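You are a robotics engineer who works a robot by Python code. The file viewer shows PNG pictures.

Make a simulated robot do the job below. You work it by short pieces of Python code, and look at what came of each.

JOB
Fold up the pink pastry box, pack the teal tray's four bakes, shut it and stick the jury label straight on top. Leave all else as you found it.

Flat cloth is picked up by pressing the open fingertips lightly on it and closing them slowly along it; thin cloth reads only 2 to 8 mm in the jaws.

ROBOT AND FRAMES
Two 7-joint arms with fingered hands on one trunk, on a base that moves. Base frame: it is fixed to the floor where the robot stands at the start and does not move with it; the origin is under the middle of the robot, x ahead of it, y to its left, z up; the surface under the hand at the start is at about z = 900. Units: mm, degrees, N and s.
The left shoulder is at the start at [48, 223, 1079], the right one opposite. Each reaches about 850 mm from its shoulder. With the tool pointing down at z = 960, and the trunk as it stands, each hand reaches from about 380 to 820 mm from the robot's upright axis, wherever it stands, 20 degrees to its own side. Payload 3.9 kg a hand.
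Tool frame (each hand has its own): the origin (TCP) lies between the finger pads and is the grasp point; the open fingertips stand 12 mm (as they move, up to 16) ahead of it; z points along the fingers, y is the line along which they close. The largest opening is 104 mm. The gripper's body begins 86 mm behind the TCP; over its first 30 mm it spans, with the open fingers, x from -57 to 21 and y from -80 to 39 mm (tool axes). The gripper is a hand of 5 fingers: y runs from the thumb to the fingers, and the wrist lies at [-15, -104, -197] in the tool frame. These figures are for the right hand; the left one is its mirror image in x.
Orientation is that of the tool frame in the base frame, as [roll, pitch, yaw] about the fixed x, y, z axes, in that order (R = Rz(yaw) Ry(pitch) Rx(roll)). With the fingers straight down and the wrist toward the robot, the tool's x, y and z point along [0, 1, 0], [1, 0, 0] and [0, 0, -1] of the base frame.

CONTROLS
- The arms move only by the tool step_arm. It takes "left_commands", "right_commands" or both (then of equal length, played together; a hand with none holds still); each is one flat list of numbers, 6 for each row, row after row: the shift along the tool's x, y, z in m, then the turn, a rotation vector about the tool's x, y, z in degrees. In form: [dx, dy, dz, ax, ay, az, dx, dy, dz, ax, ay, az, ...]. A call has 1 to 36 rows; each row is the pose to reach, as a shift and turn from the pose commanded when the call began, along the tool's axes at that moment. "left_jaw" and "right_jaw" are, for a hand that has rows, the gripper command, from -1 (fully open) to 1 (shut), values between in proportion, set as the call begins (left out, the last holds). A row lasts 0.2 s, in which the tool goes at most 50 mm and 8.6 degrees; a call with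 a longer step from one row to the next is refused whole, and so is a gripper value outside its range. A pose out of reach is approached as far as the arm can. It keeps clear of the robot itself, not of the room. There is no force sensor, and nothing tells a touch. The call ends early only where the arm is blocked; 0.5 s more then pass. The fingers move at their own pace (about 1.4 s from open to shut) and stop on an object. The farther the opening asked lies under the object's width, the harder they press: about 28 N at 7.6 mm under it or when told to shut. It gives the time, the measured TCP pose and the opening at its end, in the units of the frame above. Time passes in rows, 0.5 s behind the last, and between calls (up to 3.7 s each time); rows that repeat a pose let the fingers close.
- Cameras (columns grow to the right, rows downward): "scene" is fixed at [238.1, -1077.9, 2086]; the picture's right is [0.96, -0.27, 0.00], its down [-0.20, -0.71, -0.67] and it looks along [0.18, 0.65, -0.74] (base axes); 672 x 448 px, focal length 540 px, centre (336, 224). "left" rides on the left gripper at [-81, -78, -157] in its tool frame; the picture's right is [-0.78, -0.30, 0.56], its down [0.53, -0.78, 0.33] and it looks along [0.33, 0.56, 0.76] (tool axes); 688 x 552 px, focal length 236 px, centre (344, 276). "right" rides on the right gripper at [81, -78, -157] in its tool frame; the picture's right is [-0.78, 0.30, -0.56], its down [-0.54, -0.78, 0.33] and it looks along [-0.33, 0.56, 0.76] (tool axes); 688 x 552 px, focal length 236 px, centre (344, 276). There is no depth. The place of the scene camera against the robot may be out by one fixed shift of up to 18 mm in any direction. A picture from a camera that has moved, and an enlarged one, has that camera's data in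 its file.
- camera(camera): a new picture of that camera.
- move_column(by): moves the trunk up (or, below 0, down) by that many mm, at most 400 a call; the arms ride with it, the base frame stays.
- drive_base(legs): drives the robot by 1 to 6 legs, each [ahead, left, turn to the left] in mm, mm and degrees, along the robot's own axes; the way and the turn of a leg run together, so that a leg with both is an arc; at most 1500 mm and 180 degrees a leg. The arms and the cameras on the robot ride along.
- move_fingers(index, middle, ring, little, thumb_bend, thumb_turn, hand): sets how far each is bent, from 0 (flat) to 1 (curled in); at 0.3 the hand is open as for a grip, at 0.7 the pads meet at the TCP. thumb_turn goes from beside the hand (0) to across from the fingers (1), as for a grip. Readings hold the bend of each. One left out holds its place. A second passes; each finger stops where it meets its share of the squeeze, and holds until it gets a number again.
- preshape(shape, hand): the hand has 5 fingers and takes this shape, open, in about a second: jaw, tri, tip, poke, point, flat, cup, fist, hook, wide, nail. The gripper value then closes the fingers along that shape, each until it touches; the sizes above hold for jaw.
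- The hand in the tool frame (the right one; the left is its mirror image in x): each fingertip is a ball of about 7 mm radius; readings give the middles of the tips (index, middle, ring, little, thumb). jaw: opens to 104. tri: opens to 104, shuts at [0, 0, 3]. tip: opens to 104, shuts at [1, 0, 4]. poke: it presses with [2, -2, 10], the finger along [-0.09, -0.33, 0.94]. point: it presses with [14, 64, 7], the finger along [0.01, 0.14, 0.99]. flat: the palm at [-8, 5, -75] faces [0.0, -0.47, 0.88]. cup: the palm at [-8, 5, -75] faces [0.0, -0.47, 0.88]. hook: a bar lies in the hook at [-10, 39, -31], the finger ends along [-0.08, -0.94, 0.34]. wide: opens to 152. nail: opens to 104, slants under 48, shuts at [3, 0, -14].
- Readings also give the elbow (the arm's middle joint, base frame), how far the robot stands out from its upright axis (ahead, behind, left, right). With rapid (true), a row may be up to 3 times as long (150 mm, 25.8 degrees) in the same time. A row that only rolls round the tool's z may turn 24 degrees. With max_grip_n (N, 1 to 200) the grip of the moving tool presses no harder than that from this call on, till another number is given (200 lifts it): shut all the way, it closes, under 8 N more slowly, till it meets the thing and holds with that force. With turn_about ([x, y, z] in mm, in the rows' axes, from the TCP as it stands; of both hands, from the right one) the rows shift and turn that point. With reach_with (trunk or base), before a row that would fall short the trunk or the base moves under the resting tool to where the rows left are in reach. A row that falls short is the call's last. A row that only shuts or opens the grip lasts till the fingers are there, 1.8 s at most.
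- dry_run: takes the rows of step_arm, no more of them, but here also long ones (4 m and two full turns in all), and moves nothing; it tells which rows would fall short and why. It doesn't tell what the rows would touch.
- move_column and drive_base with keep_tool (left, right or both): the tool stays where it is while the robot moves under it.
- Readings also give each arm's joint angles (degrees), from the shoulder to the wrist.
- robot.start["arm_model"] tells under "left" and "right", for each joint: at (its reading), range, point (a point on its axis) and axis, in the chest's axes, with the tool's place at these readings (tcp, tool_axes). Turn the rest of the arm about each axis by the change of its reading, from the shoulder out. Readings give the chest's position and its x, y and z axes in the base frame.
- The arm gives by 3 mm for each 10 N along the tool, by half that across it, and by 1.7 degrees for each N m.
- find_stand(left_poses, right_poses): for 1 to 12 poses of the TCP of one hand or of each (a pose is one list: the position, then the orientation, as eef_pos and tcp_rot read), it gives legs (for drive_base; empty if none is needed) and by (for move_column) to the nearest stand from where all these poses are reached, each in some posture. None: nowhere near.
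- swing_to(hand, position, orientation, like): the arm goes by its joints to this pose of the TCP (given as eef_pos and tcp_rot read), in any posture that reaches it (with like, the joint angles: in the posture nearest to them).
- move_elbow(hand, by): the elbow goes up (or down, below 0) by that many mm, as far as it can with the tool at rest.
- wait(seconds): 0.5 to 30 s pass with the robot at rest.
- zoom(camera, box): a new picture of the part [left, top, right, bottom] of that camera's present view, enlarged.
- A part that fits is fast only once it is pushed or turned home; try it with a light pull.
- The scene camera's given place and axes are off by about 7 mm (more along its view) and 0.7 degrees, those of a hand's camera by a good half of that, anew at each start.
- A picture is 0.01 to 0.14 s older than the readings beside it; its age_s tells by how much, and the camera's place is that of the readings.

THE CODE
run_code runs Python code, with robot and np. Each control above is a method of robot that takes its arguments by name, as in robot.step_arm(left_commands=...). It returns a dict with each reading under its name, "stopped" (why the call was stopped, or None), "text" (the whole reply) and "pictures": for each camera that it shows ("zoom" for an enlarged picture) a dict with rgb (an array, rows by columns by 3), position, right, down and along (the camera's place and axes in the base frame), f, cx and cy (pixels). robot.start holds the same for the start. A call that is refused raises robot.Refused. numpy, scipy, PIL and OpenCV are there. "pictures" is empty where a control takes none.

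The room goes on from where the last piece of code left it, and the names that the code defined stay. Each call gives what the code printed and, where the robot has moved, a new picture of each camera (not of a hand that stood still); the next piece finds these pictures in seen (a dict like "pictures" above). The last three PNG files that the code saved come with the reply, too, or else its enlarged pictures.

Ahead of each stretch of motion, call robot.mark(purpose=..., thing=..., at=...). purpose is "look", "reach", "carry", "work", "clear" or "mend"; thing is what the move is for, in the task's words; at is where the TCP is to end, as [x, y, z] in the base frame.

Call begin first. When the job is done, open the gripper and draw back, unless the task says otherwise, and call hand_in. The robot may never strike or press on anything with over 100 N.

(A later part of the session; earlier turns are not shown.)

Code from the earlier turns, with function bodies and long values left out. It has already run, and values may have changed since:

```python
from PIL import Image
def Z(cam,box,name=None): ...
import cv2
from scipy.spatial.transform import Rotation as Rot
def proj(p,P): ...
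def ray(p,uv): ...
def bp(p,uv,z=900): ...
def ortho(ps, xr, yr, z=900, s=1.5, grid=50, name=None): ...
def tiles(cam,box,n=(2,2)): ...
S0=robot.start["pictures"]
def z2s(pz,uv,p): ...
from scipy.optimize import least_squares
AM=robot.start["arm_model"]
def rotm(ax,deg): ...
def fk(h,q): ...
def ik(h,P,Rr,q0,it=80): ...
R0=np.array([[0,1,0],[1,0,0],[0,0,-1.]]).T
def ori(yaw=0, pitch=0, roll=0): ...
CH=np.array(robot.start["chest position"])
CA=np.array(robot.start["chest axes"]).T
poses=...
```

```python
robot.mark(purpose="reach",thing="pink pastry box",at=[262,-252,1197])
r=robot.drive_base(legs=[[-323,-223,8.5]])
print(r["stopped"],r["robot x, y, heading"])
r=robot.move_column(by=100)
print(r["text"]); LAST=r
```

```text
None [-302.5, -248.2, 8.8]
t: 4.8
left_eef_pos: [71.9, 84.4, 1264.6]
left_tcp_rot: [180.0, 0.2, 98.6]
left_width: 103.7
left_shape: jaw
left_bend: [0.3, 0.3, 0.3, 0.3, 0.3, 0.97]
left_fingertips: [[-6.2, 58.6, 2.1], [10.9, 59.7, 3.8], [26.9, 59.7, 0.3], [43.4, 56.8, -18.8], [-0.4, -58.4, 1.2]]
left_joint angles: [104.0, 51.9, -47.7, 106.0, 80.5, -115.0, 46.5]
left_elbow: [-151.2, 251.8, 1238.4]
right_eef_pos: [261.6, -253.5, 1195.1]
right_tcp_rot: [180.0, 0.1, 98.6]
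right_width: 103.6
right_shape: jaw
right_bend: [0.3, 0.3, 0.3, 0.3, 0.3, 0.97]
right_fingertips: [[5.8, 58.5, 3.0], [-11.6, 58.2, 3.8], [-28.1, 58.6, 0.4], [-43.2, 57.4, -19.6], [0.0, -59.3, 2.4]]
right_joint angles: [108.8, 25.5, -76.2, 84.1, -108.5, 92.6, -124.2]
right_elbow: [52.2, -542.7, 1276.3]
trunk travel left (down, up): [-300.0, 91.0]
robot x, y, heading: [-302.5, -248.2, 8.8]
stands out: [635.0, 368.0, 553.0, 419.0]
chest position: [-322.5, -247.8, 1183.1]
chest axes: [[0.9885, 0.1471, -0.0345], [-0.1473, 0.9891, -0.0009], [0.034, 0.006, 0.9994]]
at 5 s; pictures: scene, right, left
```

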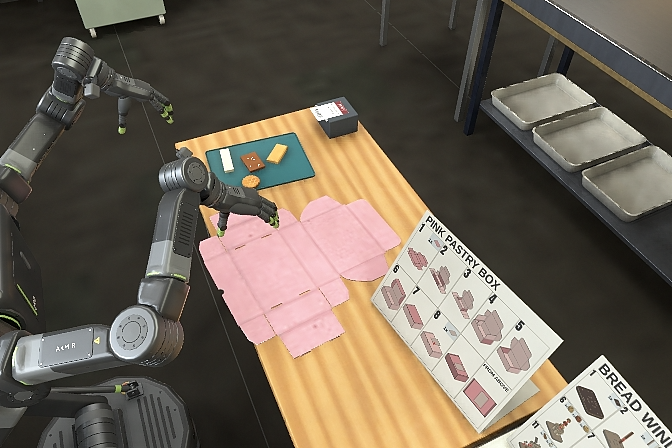

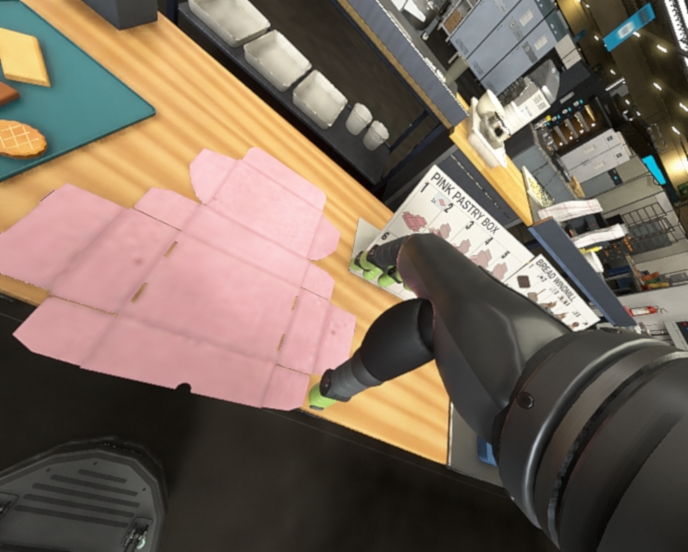

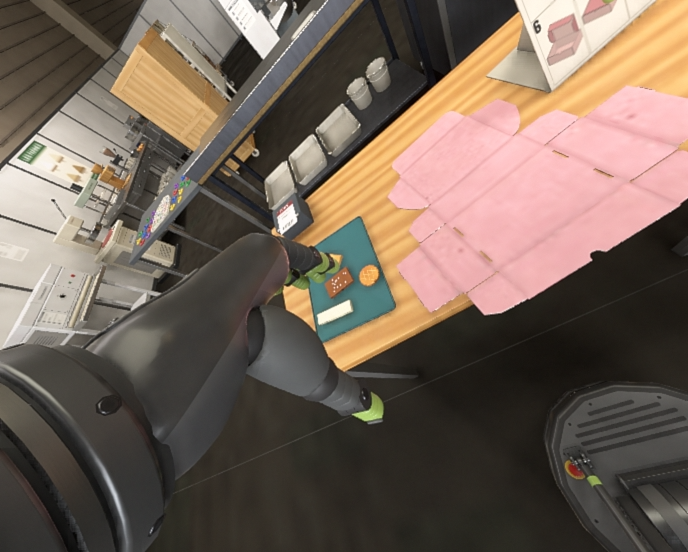

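```python
def mosaic(cam,box,k=4):
    # one picture of the box of that camera's view, enlarged k times
    base=robot.camera(camera=cam)["pictures"][cam]; h,w=base["rgb"].shape[:2]
    l,t,r,b=[int(v) for v in box]; l=max(l,0);t=max(t,0);r=min(r,w);b=min(b,h)
    out=np.zeros(((b-t)*k,(r-l)*k,3),np.uint8)
    P=dict(base); P["f"]=base["f"]*k; P["cx"]=(base["cx"]-l)*k; P["cy"]=(base["cy"]-t)*k
    tw,th=w//k,h//k
    nx=int(np.ceil((r-l)/(tw-4))); ny=int(np.ceil((b-t)/(th-4)))
    for i in range(nx):
        for j in range(ny):
            x0=min(l+i*(tw-4),w-tw); y0=min(t+j*(th-4),h-th)
            z=Z(cam,[x0,y0,x0+tw,y0+th]); s=P["f"]/z["f"]
            M=np.float32([[s,0,P["cx"]-s*z["cx"]+0.5*s-0.5],[0,s,P["cy"]-s*z["cy"]+0.5*s-0.5]])
            im=cv2.warpAffine(z["rgb"],M,out.shape[1::-1],flags=cv2.INTER_LINEAR,borderMode=cv2.BORDER_REPLICATE)
            m=cv2.warpAffine(np.full(z["rgb"].shape[:2],255,np.uint8),M,out.shape[1::-1])>200
            out[m]=im[m]
    P["rgb"]=out; P["cam"]=cam
    return P
class Fr:
    def __init__(s,x,y,th,z=900): s.o=np.array([x,y,z],float); s.th=th; s.R=rotm([0,0,1],th)
    def w(s,p): return np.asarray(p,float)@s.R.T+s.o
    def l(s,p): return (np.asarray(p,float)-s.o)@s.R
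    def cam(s,p):
        q=dict(p); q["position"]=s.l(p["position"])
        for k in ("right","down","along"): q[k]=p[k]@s.R
        return q
B=Fr(313.3,-159.3,15.0)
M1={"scene":mosaic("scene",(170,85,420,370),5),"right":mosaic("right",(0,0,400,430),4),"left":mosaic("left",(260,60,688,430),4)}
for n,k in zip("abc",M1): ortho(B.cam(M1[k]),(-170,390),(-290,290),z=2,s=2,name=n+".png")
```

```text
at 5 s; pictures: a.png, b.png, c.png
```

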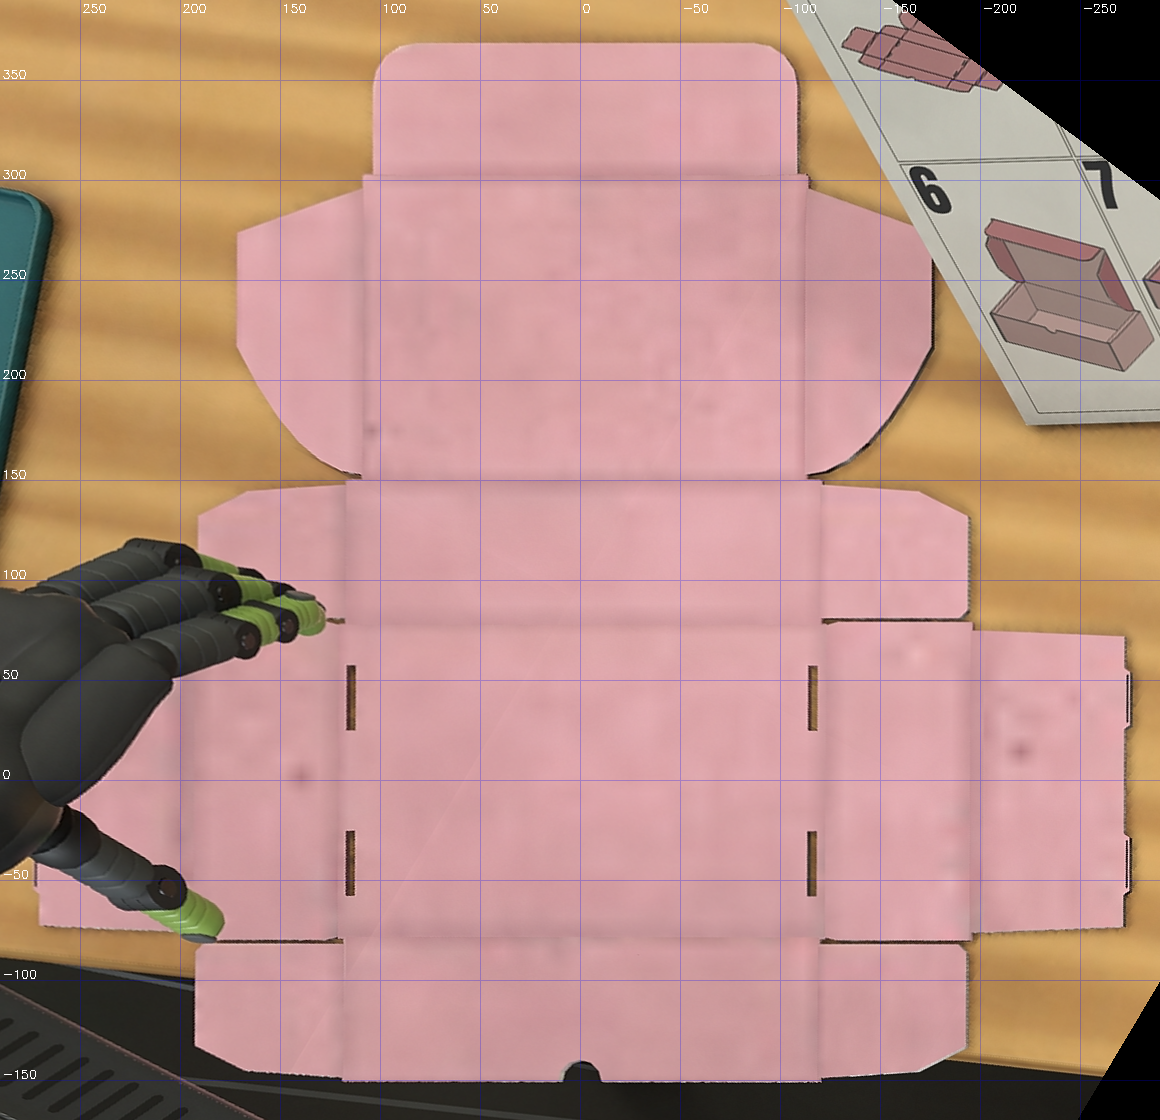

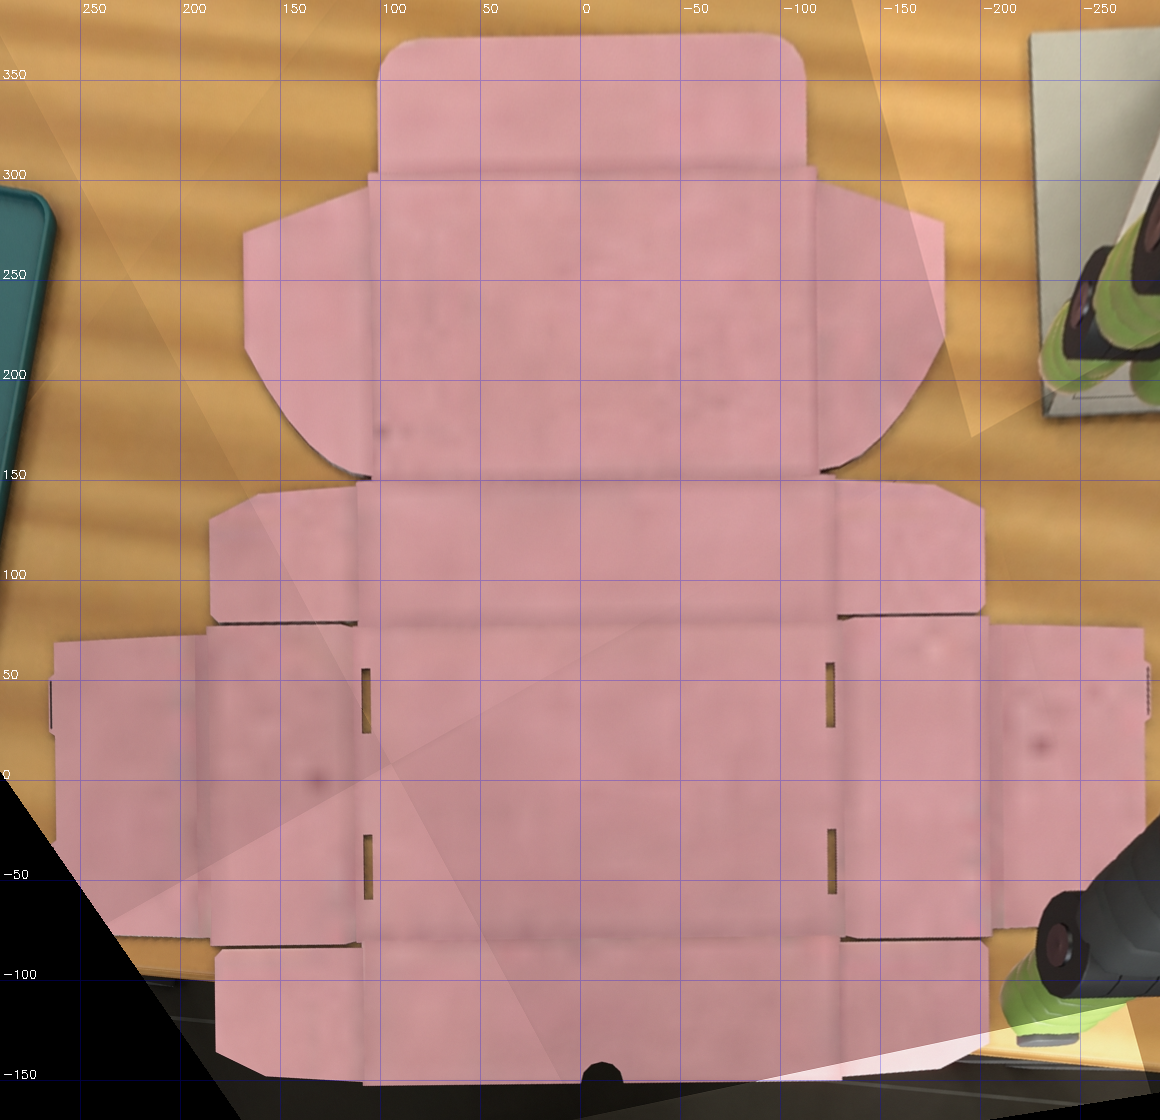

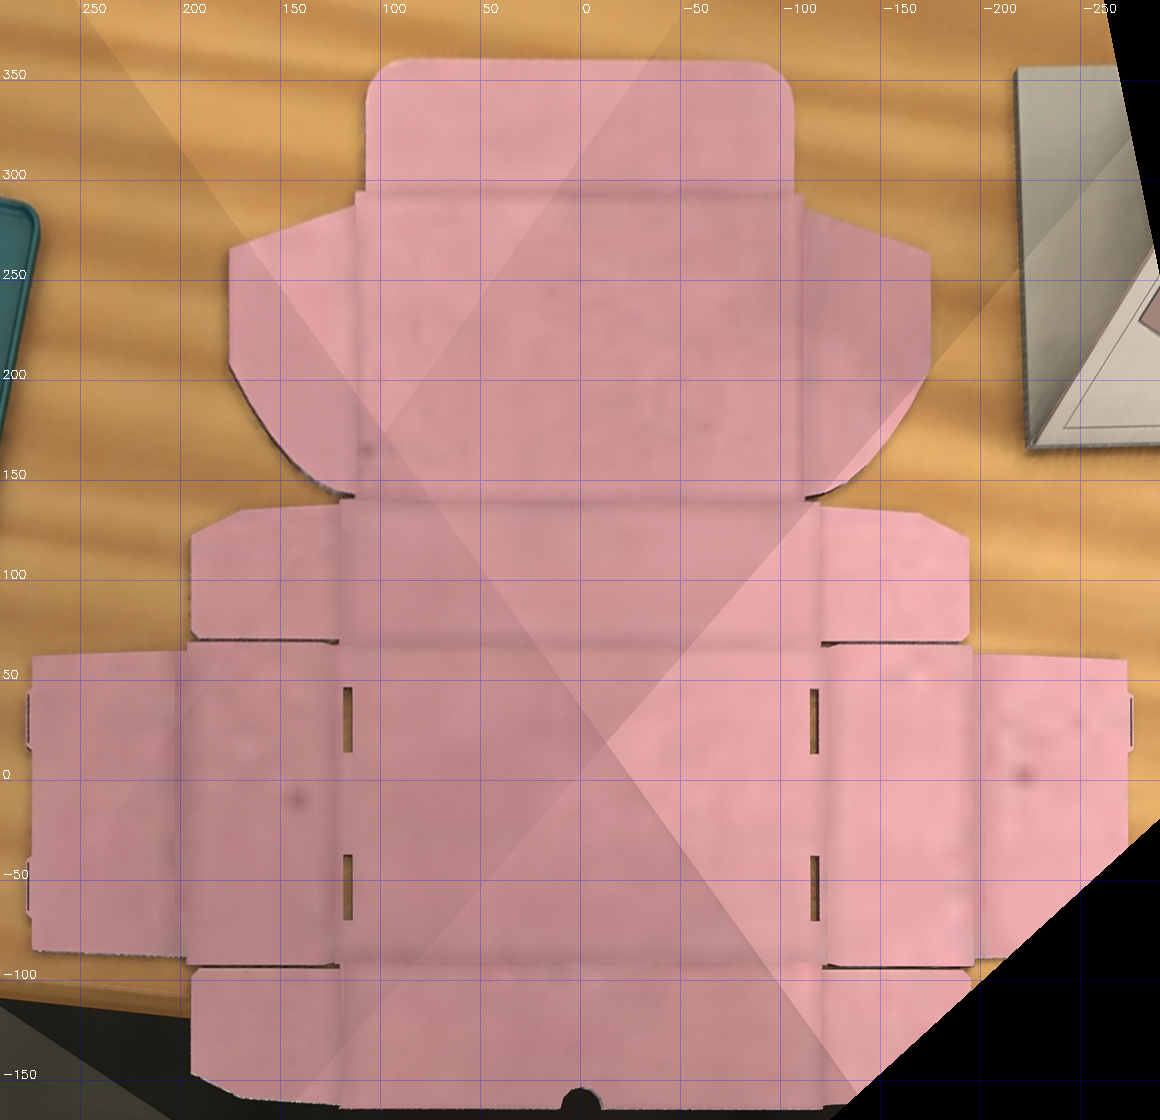

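```python
def pose(r,h): return np.array(r[h+"_eef_pos"],float), Rot.from_euler("xyz",r[h+"_tcp_rot"],degrees=True).as_matrix()
def tips(r,h):
    P,R=pose(r,h); return np.array(r[h+"_fingertips"])@R.T+P
def draw_tips(p,pts,rad=7,col=(255,0,0)):
    im=p["rgb"].copy(); uv,z=proj(p,pts)
    for (u,v),zz in zip(uv,z):
        c=(int((u-.5)*16),int((v-.5)*16)); cv2.circle(im,c,int(16*rad*p["f"]/zz),col,1,cv2.LINE_AA,4); cv2.circle(im,c,16,col,-1,cv2.LINE_AA,4)
    return im,uv
def crop(p,P,half=25,out=330):
    uv,z=proj(p,np.asarray(P,float)); k=out/(2*half*p["f"]/z)
    q=dict(p); q["f"]=p["f"]*k; q["cx"]=(p["cx"]-uv[0])*k+out/2; q["cy"]=(p["cy"]-uv[1])*k+out/2
    M=np.float32([[k,0,q["cx"]-k*p["cx"]+.5*k-.5],[0,k,q["cy"]-k*p["cy"]+.5*k-.5]])
    q["rgb"]=cv2.warpAffine(p["rgb"],M,(out,out),flags=cv2.INTER_CUBIC); return q
R1=LAST; R0r=robot.start
MS=mosaic("scene",(100,80,300,250),6)
MR=mosaic("right",(295,235,420,420),6); ML=mosaic("left",(270,235,400,435),6)
items=[]
for p,r,h in ((MS,R1,"left"),(MS,R1,"right"),(MR,R1,"right"),(ML,R1,"left")):
    T=tips(r,h)
    for i in (4,0 if p is not MS or h=="left" else 1): items.append((p,T[i],T))
ims=[];CR=[]
for p,P,T in items:
    q=crop(p,P); CR.append((q,P)); ims.append(draw_tips(q,T)[0])
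Image.fromarray(np.vstack([np.hstack(ims[:4]),np.hstack(ims[4:])])).save("a.png")
ortho(B.cam(S0["right"]),(-170,390),(-290,290),z=2,s=2,name="b.png");ortho(B.cam(S0["left"]),(-170,390),(-290,290),z=2,s=2,name="c.png")
```

```text
at 5 s; pictures: a.png, b.png, c.png
```

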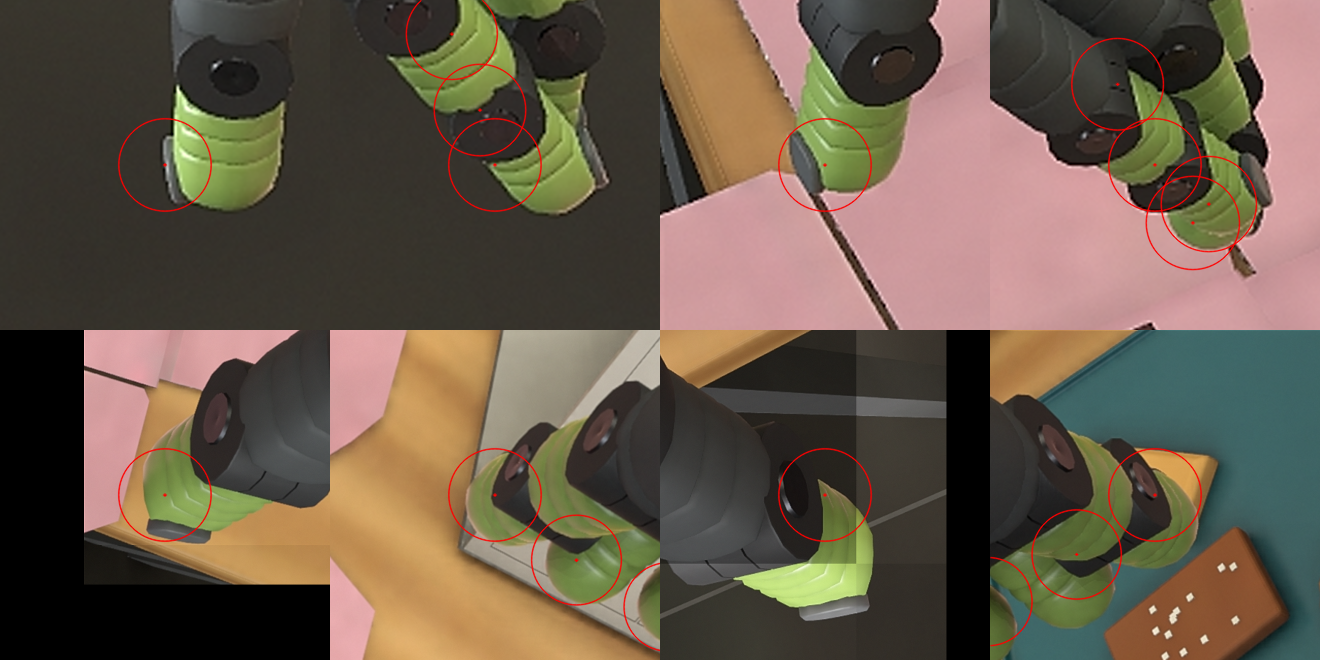

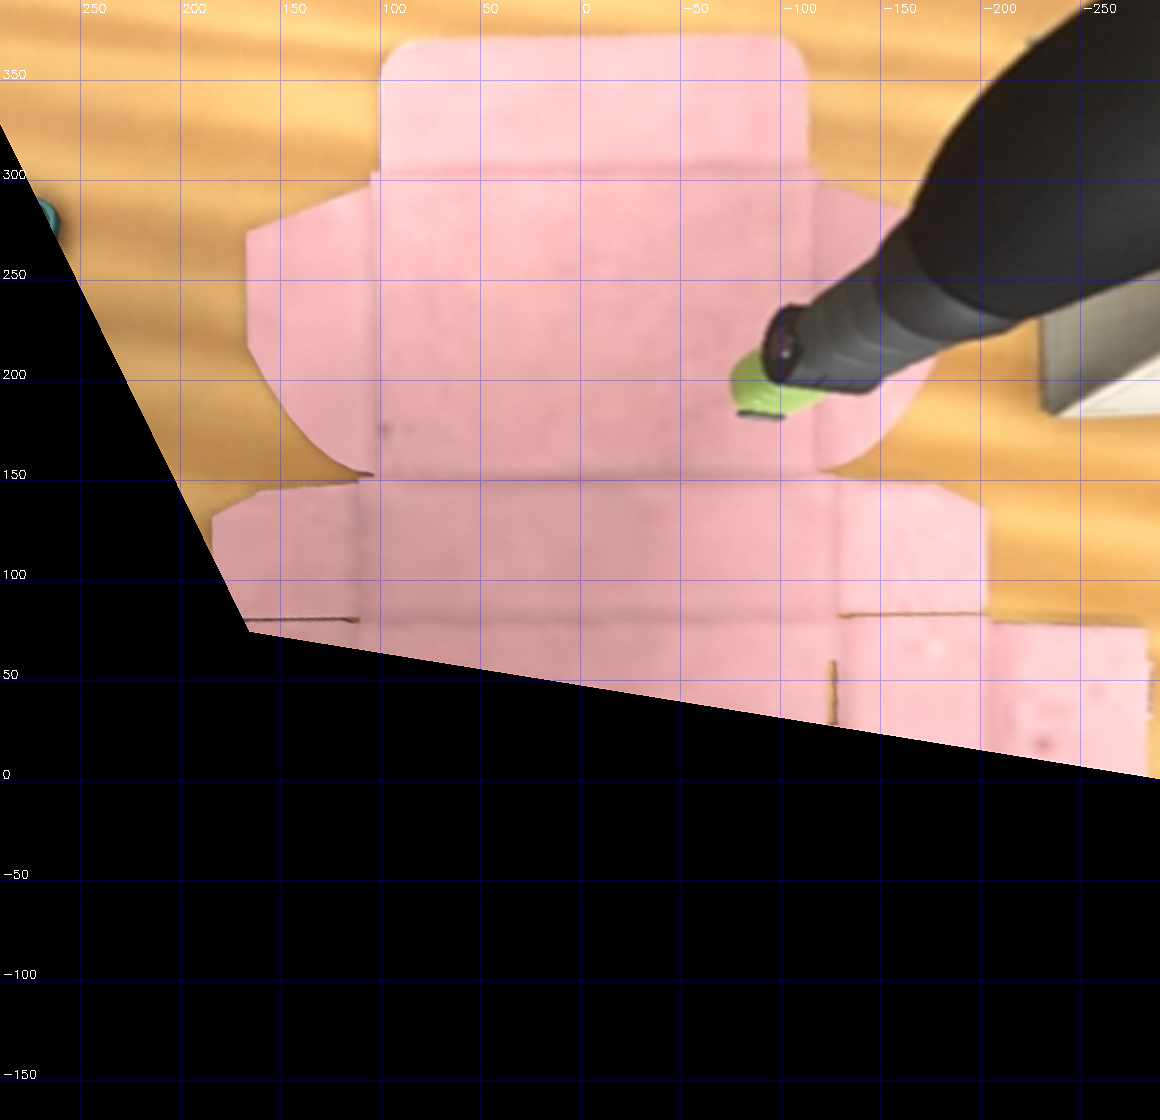

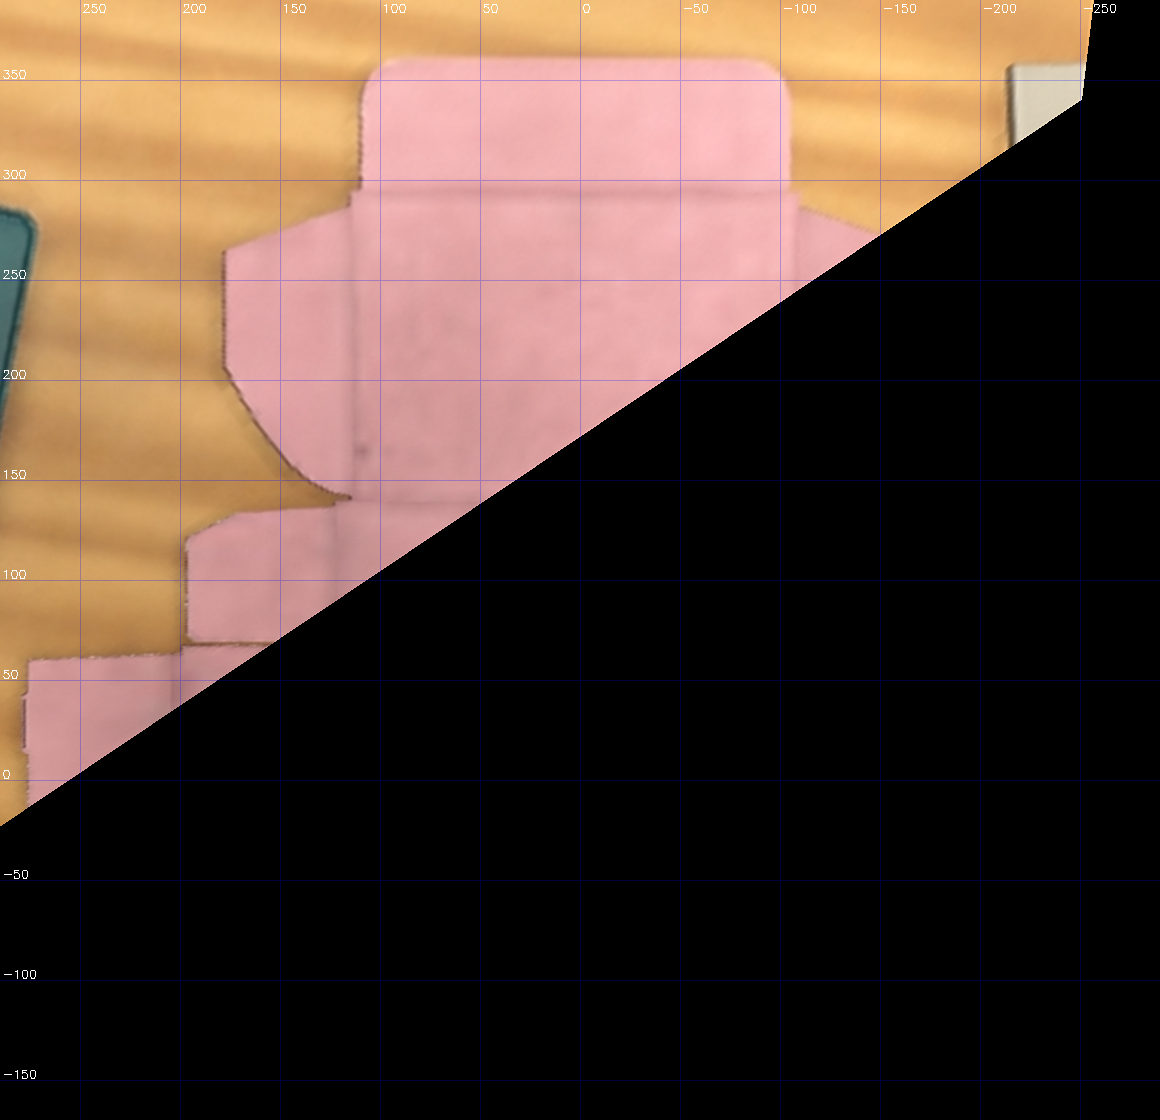

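```python
F0=dict(sf=(41,115.5),sn=(-41,115.5),lid=(303,111),wf=(274,174),wm=(217,174),be=(132,193),inf=(72,271),inn=(-72,271),fw=(-150,120),fe=(-133,193))
OB={("scene",1):dict(sfL=(351,698),sfR=(813,698),snL=(350,863),snR=(812,863),lidL=(363,175),lidR=(809,175),wfL=(237,233),wmL=(237,346),wmR=(933,347),beL=(198,516),beR=(968,517),infR=(1124,637),innL=(39,925),innR=(1123,926),fwL=(343,1081),fwR=(821,1081),feL=(195,1045),feR=(966,1047)),
("right",1):dict(sfL=(366,701),sfR=(830,695),snL=(368,867),snR=(832,861),lidL=(368,173),lidR=(817,167),wfL=(243,233),wfR=(944,222),wmL=(245,347),wmR=(945,339),beL=(209,520),beR=(984,509),infL=(54,643),infR=(1143,629),fwL=(363,1086),fwR=(842,1080),feL=(216,1052),feR=(989,1042)),
("left",1):dict(sfL=(348,720),sfR=(814.5,721.5),snL=(348,887.5),snR=(815,888.5),lidL=(355,191),lidR=(804,195),wfL=(229,249),wfR=(931,253),wmL=(229,364),wmR=(931,369),beL=(191,535),beR=(969,539),infL=(32,656),infR=(1127,660),innL=(32,949),fwL=(340,1107),fwR=(823,1109),feL=(191,1073)),
("right",0):dict(sfR=(834,693),lidL=(371,171),lidR=(819,165),wfL=(246,231),wmL=(247,345),beL=(212,517),beR=(987,508),infR=(1146,627)),
("left",0):dict(lidL=(351,191),lidR=(799,193),wfL=(224,251),wmL=(224,366),beL=(187,539),infL=(28,660))}
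OBS=[]
for (c,k),d in OB.items():
    p=M1[c] if k else S0[c]
    for n,(u,v) in d.items():
        W=B.w([390-v/2,290-u/2,2]); uv,z=proj(p,W); OBS.append((c,{a:b for a,b in p.items() if a!="rgb"},n,uv,0.5*p["f"]/z*(0.7 if k else 1.5),k))
TOB=[]
def tob(i,P,uv,c): q={a:b for a,b in CR[i][0].items() if a!="rgb"}; TOB.append((c,q,P,np.array(uv,float),6.6*0.9))
tob(0,CR[0][1],(226,158),"scene");tob(1,CR[1][1],(222,170),"scene");tob(2,CR[2][1],(186,143),"scene")
tob(4,CR[4][1],(196,148),"right");tob(5,CR[5][1],(181,167),"right");tob(5,tips(R1,"right")[1],(260,232),"right")
tob(6,CR[6][1],(161,225),"left");tob(7,CR[7][1],(161,193),"left");tob(7,tips(R1,"left")[1],(80,254),"left")
def corr(p,c6):
    A=np.array([p["right"],p["down"],p["along"]]).T; q=dict(p)
    q["position"]=p["position"]+A@c6[:3]; A2=A@Rot.from_rotvec(np.radians(c6[3:])).as_matrix()
    q["right"],q["down"],q["along"]=A2.T; return q
names=list(F0); cams=["scene","right","left"]
def res(x):
    C={c:x[6*i:6*i+6] for i,c in enumerate(cams)}; Bf=Fr(*x[18:22]); F=x[22:22+2*len(names)].reshape(-1,2); o=[]
    J={(c,k):x[22+2*len(names)+6*j:][:6] for j,(c,k) in enumerate([("right",0),("left",0),("right",1),("left",1)])}
    for c,p,n,uv,s,k in OBS:
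        f=F[names.index(n[:-1])]; W=Bf.w([f[0],f[1]*(1 if n[-1]=="L" else -1),0])
        o+=list((proj(corr(p,C[c]+J.get((c,k),0)),W)[0]-uv)/s)
    for c,p,P,uv,s in TOB: o+=list((proj(corr(p,C[c]),P)[0]-uv)/s)
    o+=list(C["scene"]/[10,10,14,.6,.6,.6])+list(C["right"]/[3,3,4,.35,.35,.35])+list(C["left"]/[3,3,4,.35,.35,.35])
    for v in J.values(): o+=list(v/[.5,.5,.5,.08,.08,.08])
    o+=[(F[0,0]+F[1,0])*10]
    return np.array(o)
x0=np.r_[np.zeros(18),313,-159,15,902,np.array([F0[n] for n in names]).ravel(),np.zeros(24)]
sol=least_squares(res,x0); x=sol.x; sd=np.sqrt(np.diag(np.linalg.inv(sol.jac.T@sol.jac)))
np.set_printoptions(precision=2)
print(x[:18].reshape(3,6),x[18:22],sd[18:22],np.sqrt(np.mean(sol.fun**2)))
print({n:tuple(np.round(v,1)) for n,v in zip(names,x[22:42].reshape(-1,2))}); print(sol.fun[2*len(OBS):2*len(OBS)+18])
CAL={c:x[6*i:6*i+6] for i,c in enumerate(cams)}
```

```text
[[  1.28   4.86 -17.51   0.2   -0.06  -0.44]
 [ -2.74  -1.34  -5.83  -0.25  -0.09   0.33]
 [  0.85  -4.22   5.49   0.2   -0.08  -0.53]] [ 311.2  -163.54   15.29  902.73] [0.54 0.54 0.08 1.01] 0.5640995256711165
{'sf': (np.float64(41.7), np.float64(116.7)), 'sn': (np.float64(-41.7), np.float64(116.7)), 'lid': (np.float64(306.7), np.float64(112.7)), 'wf': (np.float64(277.4), np.float64(175.9)), 'wm': (np.float64(219.7), np.float64(175.9)), 'be': (np.float64(133.7), np.float64(194.7)), 'inf': (np.float64(73.0), np.float64(273.7)), 'inn': (np.float64(-73.1), np.float64(273.7)), 'fw': (np.float64(-151.7), np.float64(120.6)), 'fe': (np.float64(-134.0), np.float64(194.5))}
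[ 0.18  0.08 -0.72 -0.5   0.49  0.45 -0.65  0.16  0.32  0.32  0.39 -0.06 -0.17 -1.02 -0.17  0.48 -0.08  0.2 ]
at 5 s; pictures: none, as the robot has not moved
```

```python
from scipy.spatial.transform import Slerp
from scipy.interpolate import PchipInterpolator
np.set_printoptions(precision=1)
B=Fr(311.2,-163.5,15.3)
def cc(p,cam=None): 
    cam=cam or p["cam"]; q=corr(p,CAL[cam]); q["cam"]=cam; return q
def snap(cam,box=None,k=3):
    if box is None: return cc(robot.camera(camera=cam)["pictures"][cam],cam)
    return cc(mosaic(cam,box,k))
CMD={}
def sync(r,hs=("left","right")):
    for h in hs: CMD[h]=pose(r,h)
sync(LAST)
def ang(Ra,Rb): return np.degrees(np.linalg.norm(Rot.from_matrix(Ra.T@Rb).as_rotvec()))
def path(start,wps,v=35,w=7.5,n=None,ease=True):
    # smooth rows through the waypoints; wps: (P,R) or (P,R,v)
    Ps=[start[0]]+[np.asarray(x[0],float) for x in wps]; Rs=[start[1]]+[x[1] for x in wps]
    d=[max(np.linalg.norm(Ps[i+1]-Ps[i])/(wps[i][2] if len(wps[i])>2 else v),ang(Rs[i],Rs[i+1])/w,1e-3) for i in range(len(wps))]
    s=np.r_[0,np.cumsum(d)]; f=PchipInterpolator(s,np.array(Ps)); g=Slerp(s,Rot.from_matrix(np.array(Rs)))
    N=n or max(1,int(np.ceil(s[-1]+(1 if ease and s[-1]>2 else 0))))
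    while True:
        if ease and N>3: dv=np.ones(N); dv[0]=dv[-1]=.5
        else: dv=np.ones(N)
        t=np.clip(np.cumsum(dv)/dv.sum()*s[-1],0,s[-1]); o=[(f(x),g(x).as_matrix()) for x in t]
        a=[start]+o
        if n or all(np.linalg.norm(a[i+1][0]-a[i][0])<49 and ang(a[i][1],a[i+1][1])<8.5 for i in range(N)): return o
        N+=1
def rows(st,ps):
    o=[]
    for P,R in ps: o+=list(st[1].T@(P-st[0])/1000)+list(np.degrees(Rot.from_matrix(st[1].T@R).as_rotvec()))
    return [float(x) for x in o]
def report(r,hs=("left","right")):
    print("t",r["t"],"stopped",r["stopped"])
    for h in hs:
        P,R=pose(r,h); print(h,"B:",B.l(P),"err",(P-CMD[h][0])@B.R,"rot err",np.degrees(Rot.from_matrix(R@CMD[h][1].T).as_rotvec())@B.R,"w",r[h+"_width"],"bend",r[h+"_bend"],"q",np.round(r[h+"_joint angles"]).astype(int))
def play(left=None,right=None,quiet=False,**kw):
    global LAST
    pl={h:list(p) for h,p in (("left",left),("right",right)) if p}
    N=max(len(p) for p in pl.values())
    for h in pl: pl[h]+=[pl[h][-1]]*(N-len(pl[h]))
    nc=int(np.ceil(N/36)); ch=int(np.ceil(N/nc))
    for i in range(0,N,ch):
        a={h+"_commands":rows(CMD[h],p[i:i+ch]) for h,p in pl.items()}
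        r=robot.step_arm(**a,**kw); LAST=r
        for h,p in pl.items(): CMD[h]=p[i:i+ch][-1]
        if r["stopped"]: print("STOPPED",r["text"][:600]); break
    if not quiet: report(r)
    return r
def go(left=None,right=None,v=35,w=7.5,ease=True,**kw):
    ws={h:x for h,x in (("left",left),("right",right)) if x}
    ps={h:path(CMD[h],x,v,w,ease=ease) for h,x in ws.items()}
    N=max(len(p) for p in ps.values())
    for h in ps:
        if len(ps[h])<N: ps[h]=path(CMD[h],ws[h],v,w,n=N,ease=ease)
    return play(**ps,**kw)
def dry(h,ps):
    k=max(1,int(np.ceil(len(ps)/36))); ps=ps[::-1][::k][::-1]
    return robot.dry_run(**{h+"_commands":rows(CMD[h],ps)})["text"]
def PB(p,yaw=0,pitch=0,roll=0,pt=(0,0,0),F=None):
    F=F or B; R=F.R@ori(yaw,pitch,roll); return (F.w(p)-R@np.asarray(pt,float),R)
def rpy(R): return [float(a) for a in Rot.from_matrix(R).as_euler("xyz",degrees=True)]
def mark(purpose,thing,P): robot.mark(purpose=purpose,thing=thing,at=[float(round(a,1)) for a in P])
def chk(h,ps,q0=None,shift=(0,0,0)):
    ch=np.array(LAST["chest position"])+shift; ca=np.array(LAST["chest axes"]).T; q=q0 or LAST[h+"_joint angles"]
    for pr in ps:
        P,R=pr[:2]; q,e1,e2,mg,pts=ik(h,ca.T@(P-ch),ca.T@R,q); print(" ok" if e1<2 and e2<1 else " X ",round(mg),np.round(q).astype(int),"elbow",B.l(ca@pts[3]+ch).round(),"wrist",B.l(ca@pts[5]+ch).round())
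# table edge
ortho(B.cam(cc(M1["scene"])),(-200,0),(-320,320),z=0,s=2,name="a.png")
fw=np.array([np.cos(np.radians(8.8)),np.sin(np.radians(8.8)),0])
B2=Fr(226,-168,8.5); tp=(-6,105,-30)
for sh in (0,75):
    print("shift",sh)
    chk("left",[PB((-135,60,-12),-40,0,pt=tp),PB((-55,60,45),-40,0,pt=tp),PB((140,110,10),-75,0,pt=tp,F=B2),PB((60,105,50),-100,0,pt=tp,F=B2),PB((35,100,45),-90,0,pt=tp,F=B2),PB((-90,170,45),-60,0,pt=tp,F=B2),PB((-60,165,-12),-45,0,pt=tp,F=B2),PB((0,120,40),-90,0,F=B2)],shift=fw*sh)
    chk("right",[PB((58,-30,10),25),PB((-20,-20,10),25,F=B2)],q0=[60,40,-40,90,64,-70,56],shift=fw*sh)
```

```text
shift 0
 ok 19 [ 53  47 -72 125  38 -67  43] elbow [-356.  504.  137.] wrist [-282.  211.  155.]
 ok 32 [ 66  44 -71 112  54 -65  34] elbow [-319.  488.  181.] wrist [-202.  211.  212.]
 X  14 [ 77  14 -47  16  85 -79 -82] elbow [-250.  330.  212.] wrist [ 51. 320. 178.]
 X  20 [ 79  16 -51  22  89 -95 -96] elbow [-248.  339.  226.] wrist [ 53. 310. 220.]
 ok 31 [ 73  31 -60  53 100 -84 -74] elbow [-276.  421.  196.] wrist [  9. 319. 212.]
 ok 29 [ 47  73 -52 115  93 -57 -27] elbow [-445.  597.  212.] wrist [-216.  398.  212.]
 ok 27 [ 41  69 -55 117  70 -49  -1] elbow [-441.  588.  185.] wrist [-237.  367.  155.]
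 ok 37 [ 72  32 -64  72 100 -78 -56] elbow [-278.  425.  195.] wrist [-42. 239. 237.]
 ok 30 [ 76   7 -65  44  62 -56   1] elbow [-311. -202.  198.] wrist [-30. -88. 207.]
 ok 45 [ 71  27 -77  99  46 -70  48] elbow [-357. -304.  181.] wrist [-200.  -46.  207.]
shift 75
 ok 5 [ 47  50 -74 139  29 -73  52] elbow [-304.  512.  129.] wrist [-282.  211.  155.]
 ok 16 [ 64  50 -73 128  48 -69  45] elbow [-265.  506.  182.] wrist [-202.  211.  212.]
 ok 42 [ 66  35 -58  60  95 -73 -60] elbow [-221.  435.  169.] wrist [ 59. 321. 177.]
 ok 28 [ 74  35 -65  59 106 -87 -79] elbow [-208.  431.  202.] wrist [ 69. 310. 217.]
 ok 37 [ 67  45 -62  80 103 -78 -62] elbow [-245.  483.  186.] wrist [  9. 319. 212.]
 ok 15 [ 43  86 -55 129  93 -46 -24] elbow [-424.  613.  262.] wrist [-216.  398.  212.]
 ok 13 [ 34  80 -56 131  62 -41   9] elbow [-409.  605.  226.] wrist [-237.  367.  155.]
 ok 42 [ 68  42 -64  94  99 -73 -44] elbow [-234.  468.  188.] wrist [-42. 239. 237.]
 ok 43 [ 71  20 -68  74  55 -62  19] elbow [-265. -277.  175.] wrist [-30. -88. 207.]
 ok 28 [ 72  31 -82 116  42 -75  60] elbow [-294. -334.  187.] wrist [-200.  -46.  207.]
at 5 s; pictures: a.png
```

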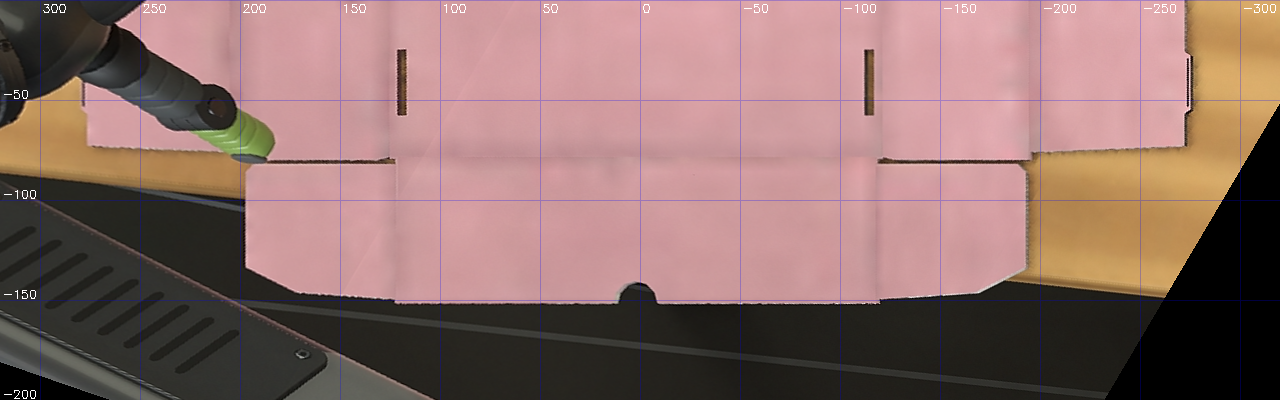

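```python
Ph,Rh=PB((58,-30,90),25)
mark("reach","pink pastry box",Ph)
r=robot.drive_base(legs=[[60,0,0]]); print(r["stopped"],r["robot x, y, heading"])
r=robot.swing_to(hand="right",position=[float(a) for a in Ph],orientation=rpy(Rh),like=[71,20,-68,74,55,-66,19]); print(r["stopped"])
r=robot.preshape(shape="flat",hand="left"); LAST=r; sync(r); print(r["text"])
```

```text
None [-245.2, -234.8, 8.5]
None
t: 12.8
left_eef_pos: [130.0, 94.1, 1265.3]
left_tcp_rot: [179.9, 0.2, 98.6]
left_width: 0.0
left_shape: flat
left_bend: [0.02, 0.02, 0.04, 0.04, 0.32, 0.12]
left_fingertips: [[-11.4, 92.8, -20.6], [11.0, 103.4, -17.3], [32.1, 94.4, -18.9], [52.9, 72.9, -32.3], [-49.7, 51.0, -45.2]]
left_joint angles: [104.1, 51.9, -47.6, 106.1, 80.6, -115.1, 46.5]
left_elbow: [-89.6, 263.5, 1242.7]
right_eef_pos: [375.1, -176.8, 990.1]
right_tcp_rot: [-180.0, 0.0, 130.3]
right_width: 103.6
right_shape: jaw
right_bend: [0.3, 0.3, 0.3, 0.3, 0.3, 0.97]
right_fingertips: [[5.8, 58.5, 3.0], [-11.6, 58.2, 3.8], [-28.1, 58.6, 0.4], [-43.2, 57.4, -19.6], [0.0, -59.3, 2.4]]
right_joint angles: [76.3, 17.1, -61.2, 71.8, 57.5, -71.3, 15.8]
right_elbow: [126.1, -489.0, 1105.5]
trunk travel left (down, up): [-298.0, 93.0]
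robot x, y, heading: [-245.4, -234.8, 8.5]
stands out: [703.0, 368.0, 553.0, 381.0]
chest position: [-262.9, -238.3, 1184.1]
chest axes: [[0.9885, 0.1472, -0.0345], [-0.1473, 0.9891, -0.0011], [0.034, 0.0061, 0.9994]]
at 13 s; pictures: scene, right, left
```

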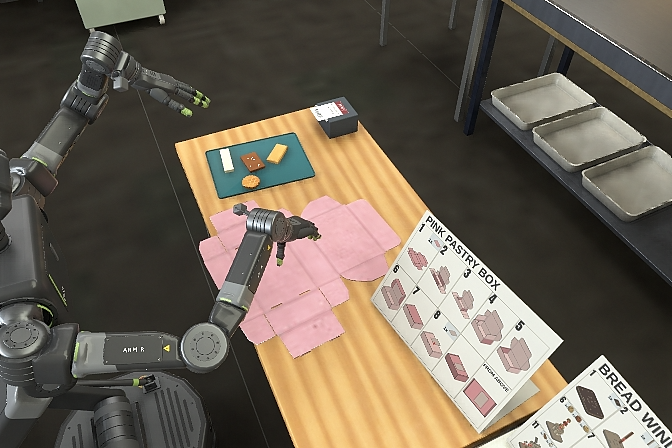

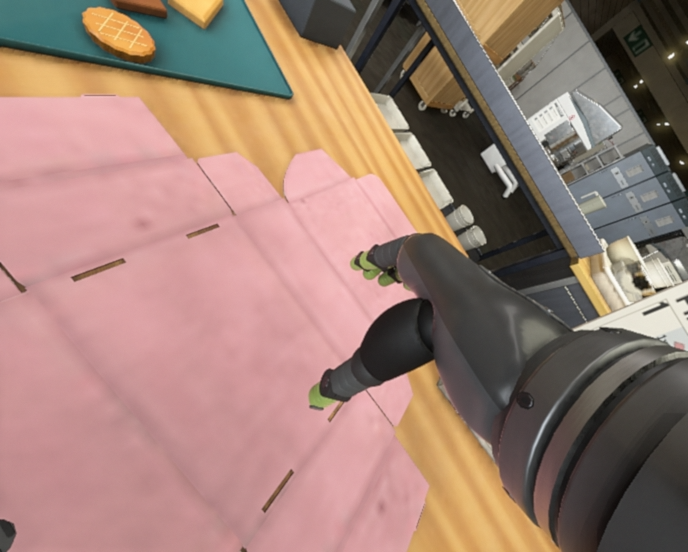

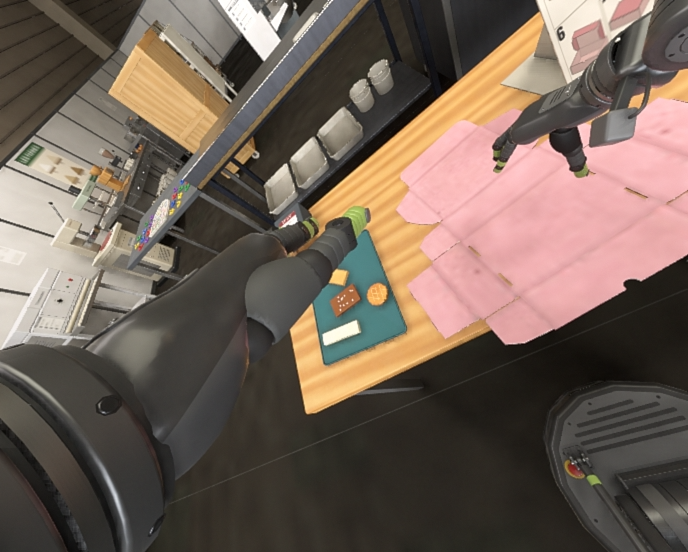

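```python
# box model for overlays
def Rx(d): return rotm([1,0,0],d)
def Ry(d): return rotm([0,1,0],d)
def boxpolys(st):
    g=lambda k: st.get(k,0); o={}
    def T(R,t): M=np.eye(4);M[:3,:3]=R;M[:3,3]=t;return M
    def ap(M,p): p=np.array([[x,y,0,1] for x,y in p],float); return (p@M.T)[:,:3]
    I=T(Ry(-g("tilt")),[0,0,2.0])
    o["base"]=ap(I,[(78.5,123),(78.5,-123),(-78.5,-123),(-78.5,123)])
    Mf=I@T(Ry(g("f")),[-79,0,0]); o["f"]=ap(Mf,[(0,120.6),(-72.7,120.6),(-72.7,-120.6),(0,-120.6)])
    Mb=I@T(Ry(-g("b")),[79,0,0]); o["b"]=ap(Mb,[(0,120.6),(72.7,120.6),(72.7,-120.6),(0,-120.6)])
    Ml=Mb@T(Ry(-g("lid")),[72.7,0,0]); o["lid"]=ap(Ml,[(0,112.5),(155,112.5),(155,-112.5),(0,-112.5)])
    Mt=Ml@T(Ry(-g("tuck")),[154,0,0]); o["tuck"]=ap(Mt,[(0,107.5),(50,107.5),(62,101),(67,88),(67,-88),(62,-101),(50,-107.5),(0,-107.5)])
    for s,n in ((1,"L"),(-1,"R")):
        ear=[(4,0),(4,70),(8,74),(55,74),(68,49),(71,0)]
        M=Mf@T(Rx(s*g("ef"+n)),[0,s*120.6,0]); o["ef"+n]=ap(M,[(-a,s*b) for a,b in ear])
        M=Mb@T(Rx(s*g("eb"+n)),[0,s*120.6,0]); o["eb"+n]=ap(M,[(a,s*b) for a,b in ear])
        M=Ml@T(Rx(s*g("w"+n)),[0,s*112,0]); o["w"+n]=ap(M,[(a,s*b) for a,b in [(2,0),(6,14),(17,30),(38,48),(68,64),(126,64),(148,0)]])
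        M=I@T(Rx(s*g("s"+n)),[0,s*123.5,0]); o["s"+n]=ap(M,[(80,0),(80,s*73.5),(-80,s*73.5),(-80,0)])
        M=M@T(Rx(s*g("p"+n)),[0,s*73.5,0]); o["p"+n]=ap(M,[(76,0),(76,s*6.5),(-76,s*6.5),(-76,0)])
        M=M@T(Rx(s*g("i"+n)),[0,s*6.5,0]); o["i"+n]=ap(M,[(76,0),(73,s*70.2),(-73,s*70.2),(-76,0)])
        for a in (41.7,-41.7): o["slot%s%d"%(n,a)]=ap(I,[(a-16.3,s*114.4),(a-16.3,s*119),(a+16.3,s*119),(a+16.3,s*114.4)])
    return o
def line3(im,p,A,Bq,col):
    pts=np.linspace(A,Bq,8); uv,z=proj(p,pts)
    for i in range(7):
        if z[i]>15 and z[i+1]>15 and np.abs(uv[i:i+2]).max()<1e4: cv2.line(im,tuple(((uv[i]-.5)*16).astype(int).tolist()),tuple(((uv[i+1]-.5)*16).astype(int).tolist()),col,1,cv2.LINE_AA,4)
def overlay(p,st,F=None,name=None,only=None,col=(0,0,255),tp=True,maxw=1400):
    F=F or B; im=p["rgb"].copy()
    for k,poly in boxpolys(st).items():
        if only and k not in only: continue
        W=F.w(poly)
        for i in range(len(W)): line3(im,p,W[i],W[(i+1)%len(W)],col)
    if tp:
        for h in ("left","right"):
            Tp=tips(LAST,h); Tp=Tp[proj(p,Tp)[1]>30]
            if len(Tp): im=draw_tips(dict(p,rgb=im),Tp)[0]
    if name: save(im,name,maxw)
    return im
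def save(im,name,maxw=1400):
    s=maxw/max(im.shape[:2])
    if s<1: im=cv2.resize(im,None,fx=s,fy=s,interpolation=cv2.INTER_AREA)
    Image.fromarray(im).save(name)
def around(cam,P,half,k=None):
    p=snap(cam); uv,z=proj(p,np.asarray(P,float)); d=half*p["f"]/z
    k=k or int(np.clip(round(550/d),1,6))
    return snap(cam,(uv[0]-d,uv[1]-d,uv[0]+d,uv[1]+d),k)
overlay(snap("right",(0,60,460,552),3),{},name="a.png")
overlay(snap("scene",(70,25,225,130),6),{},name="b.png")
overlay(snap("left",(380,30,688,350),4),{},name="c.png")
```

```text
at 13 s; pictures: a.png, b.png, c.png
```

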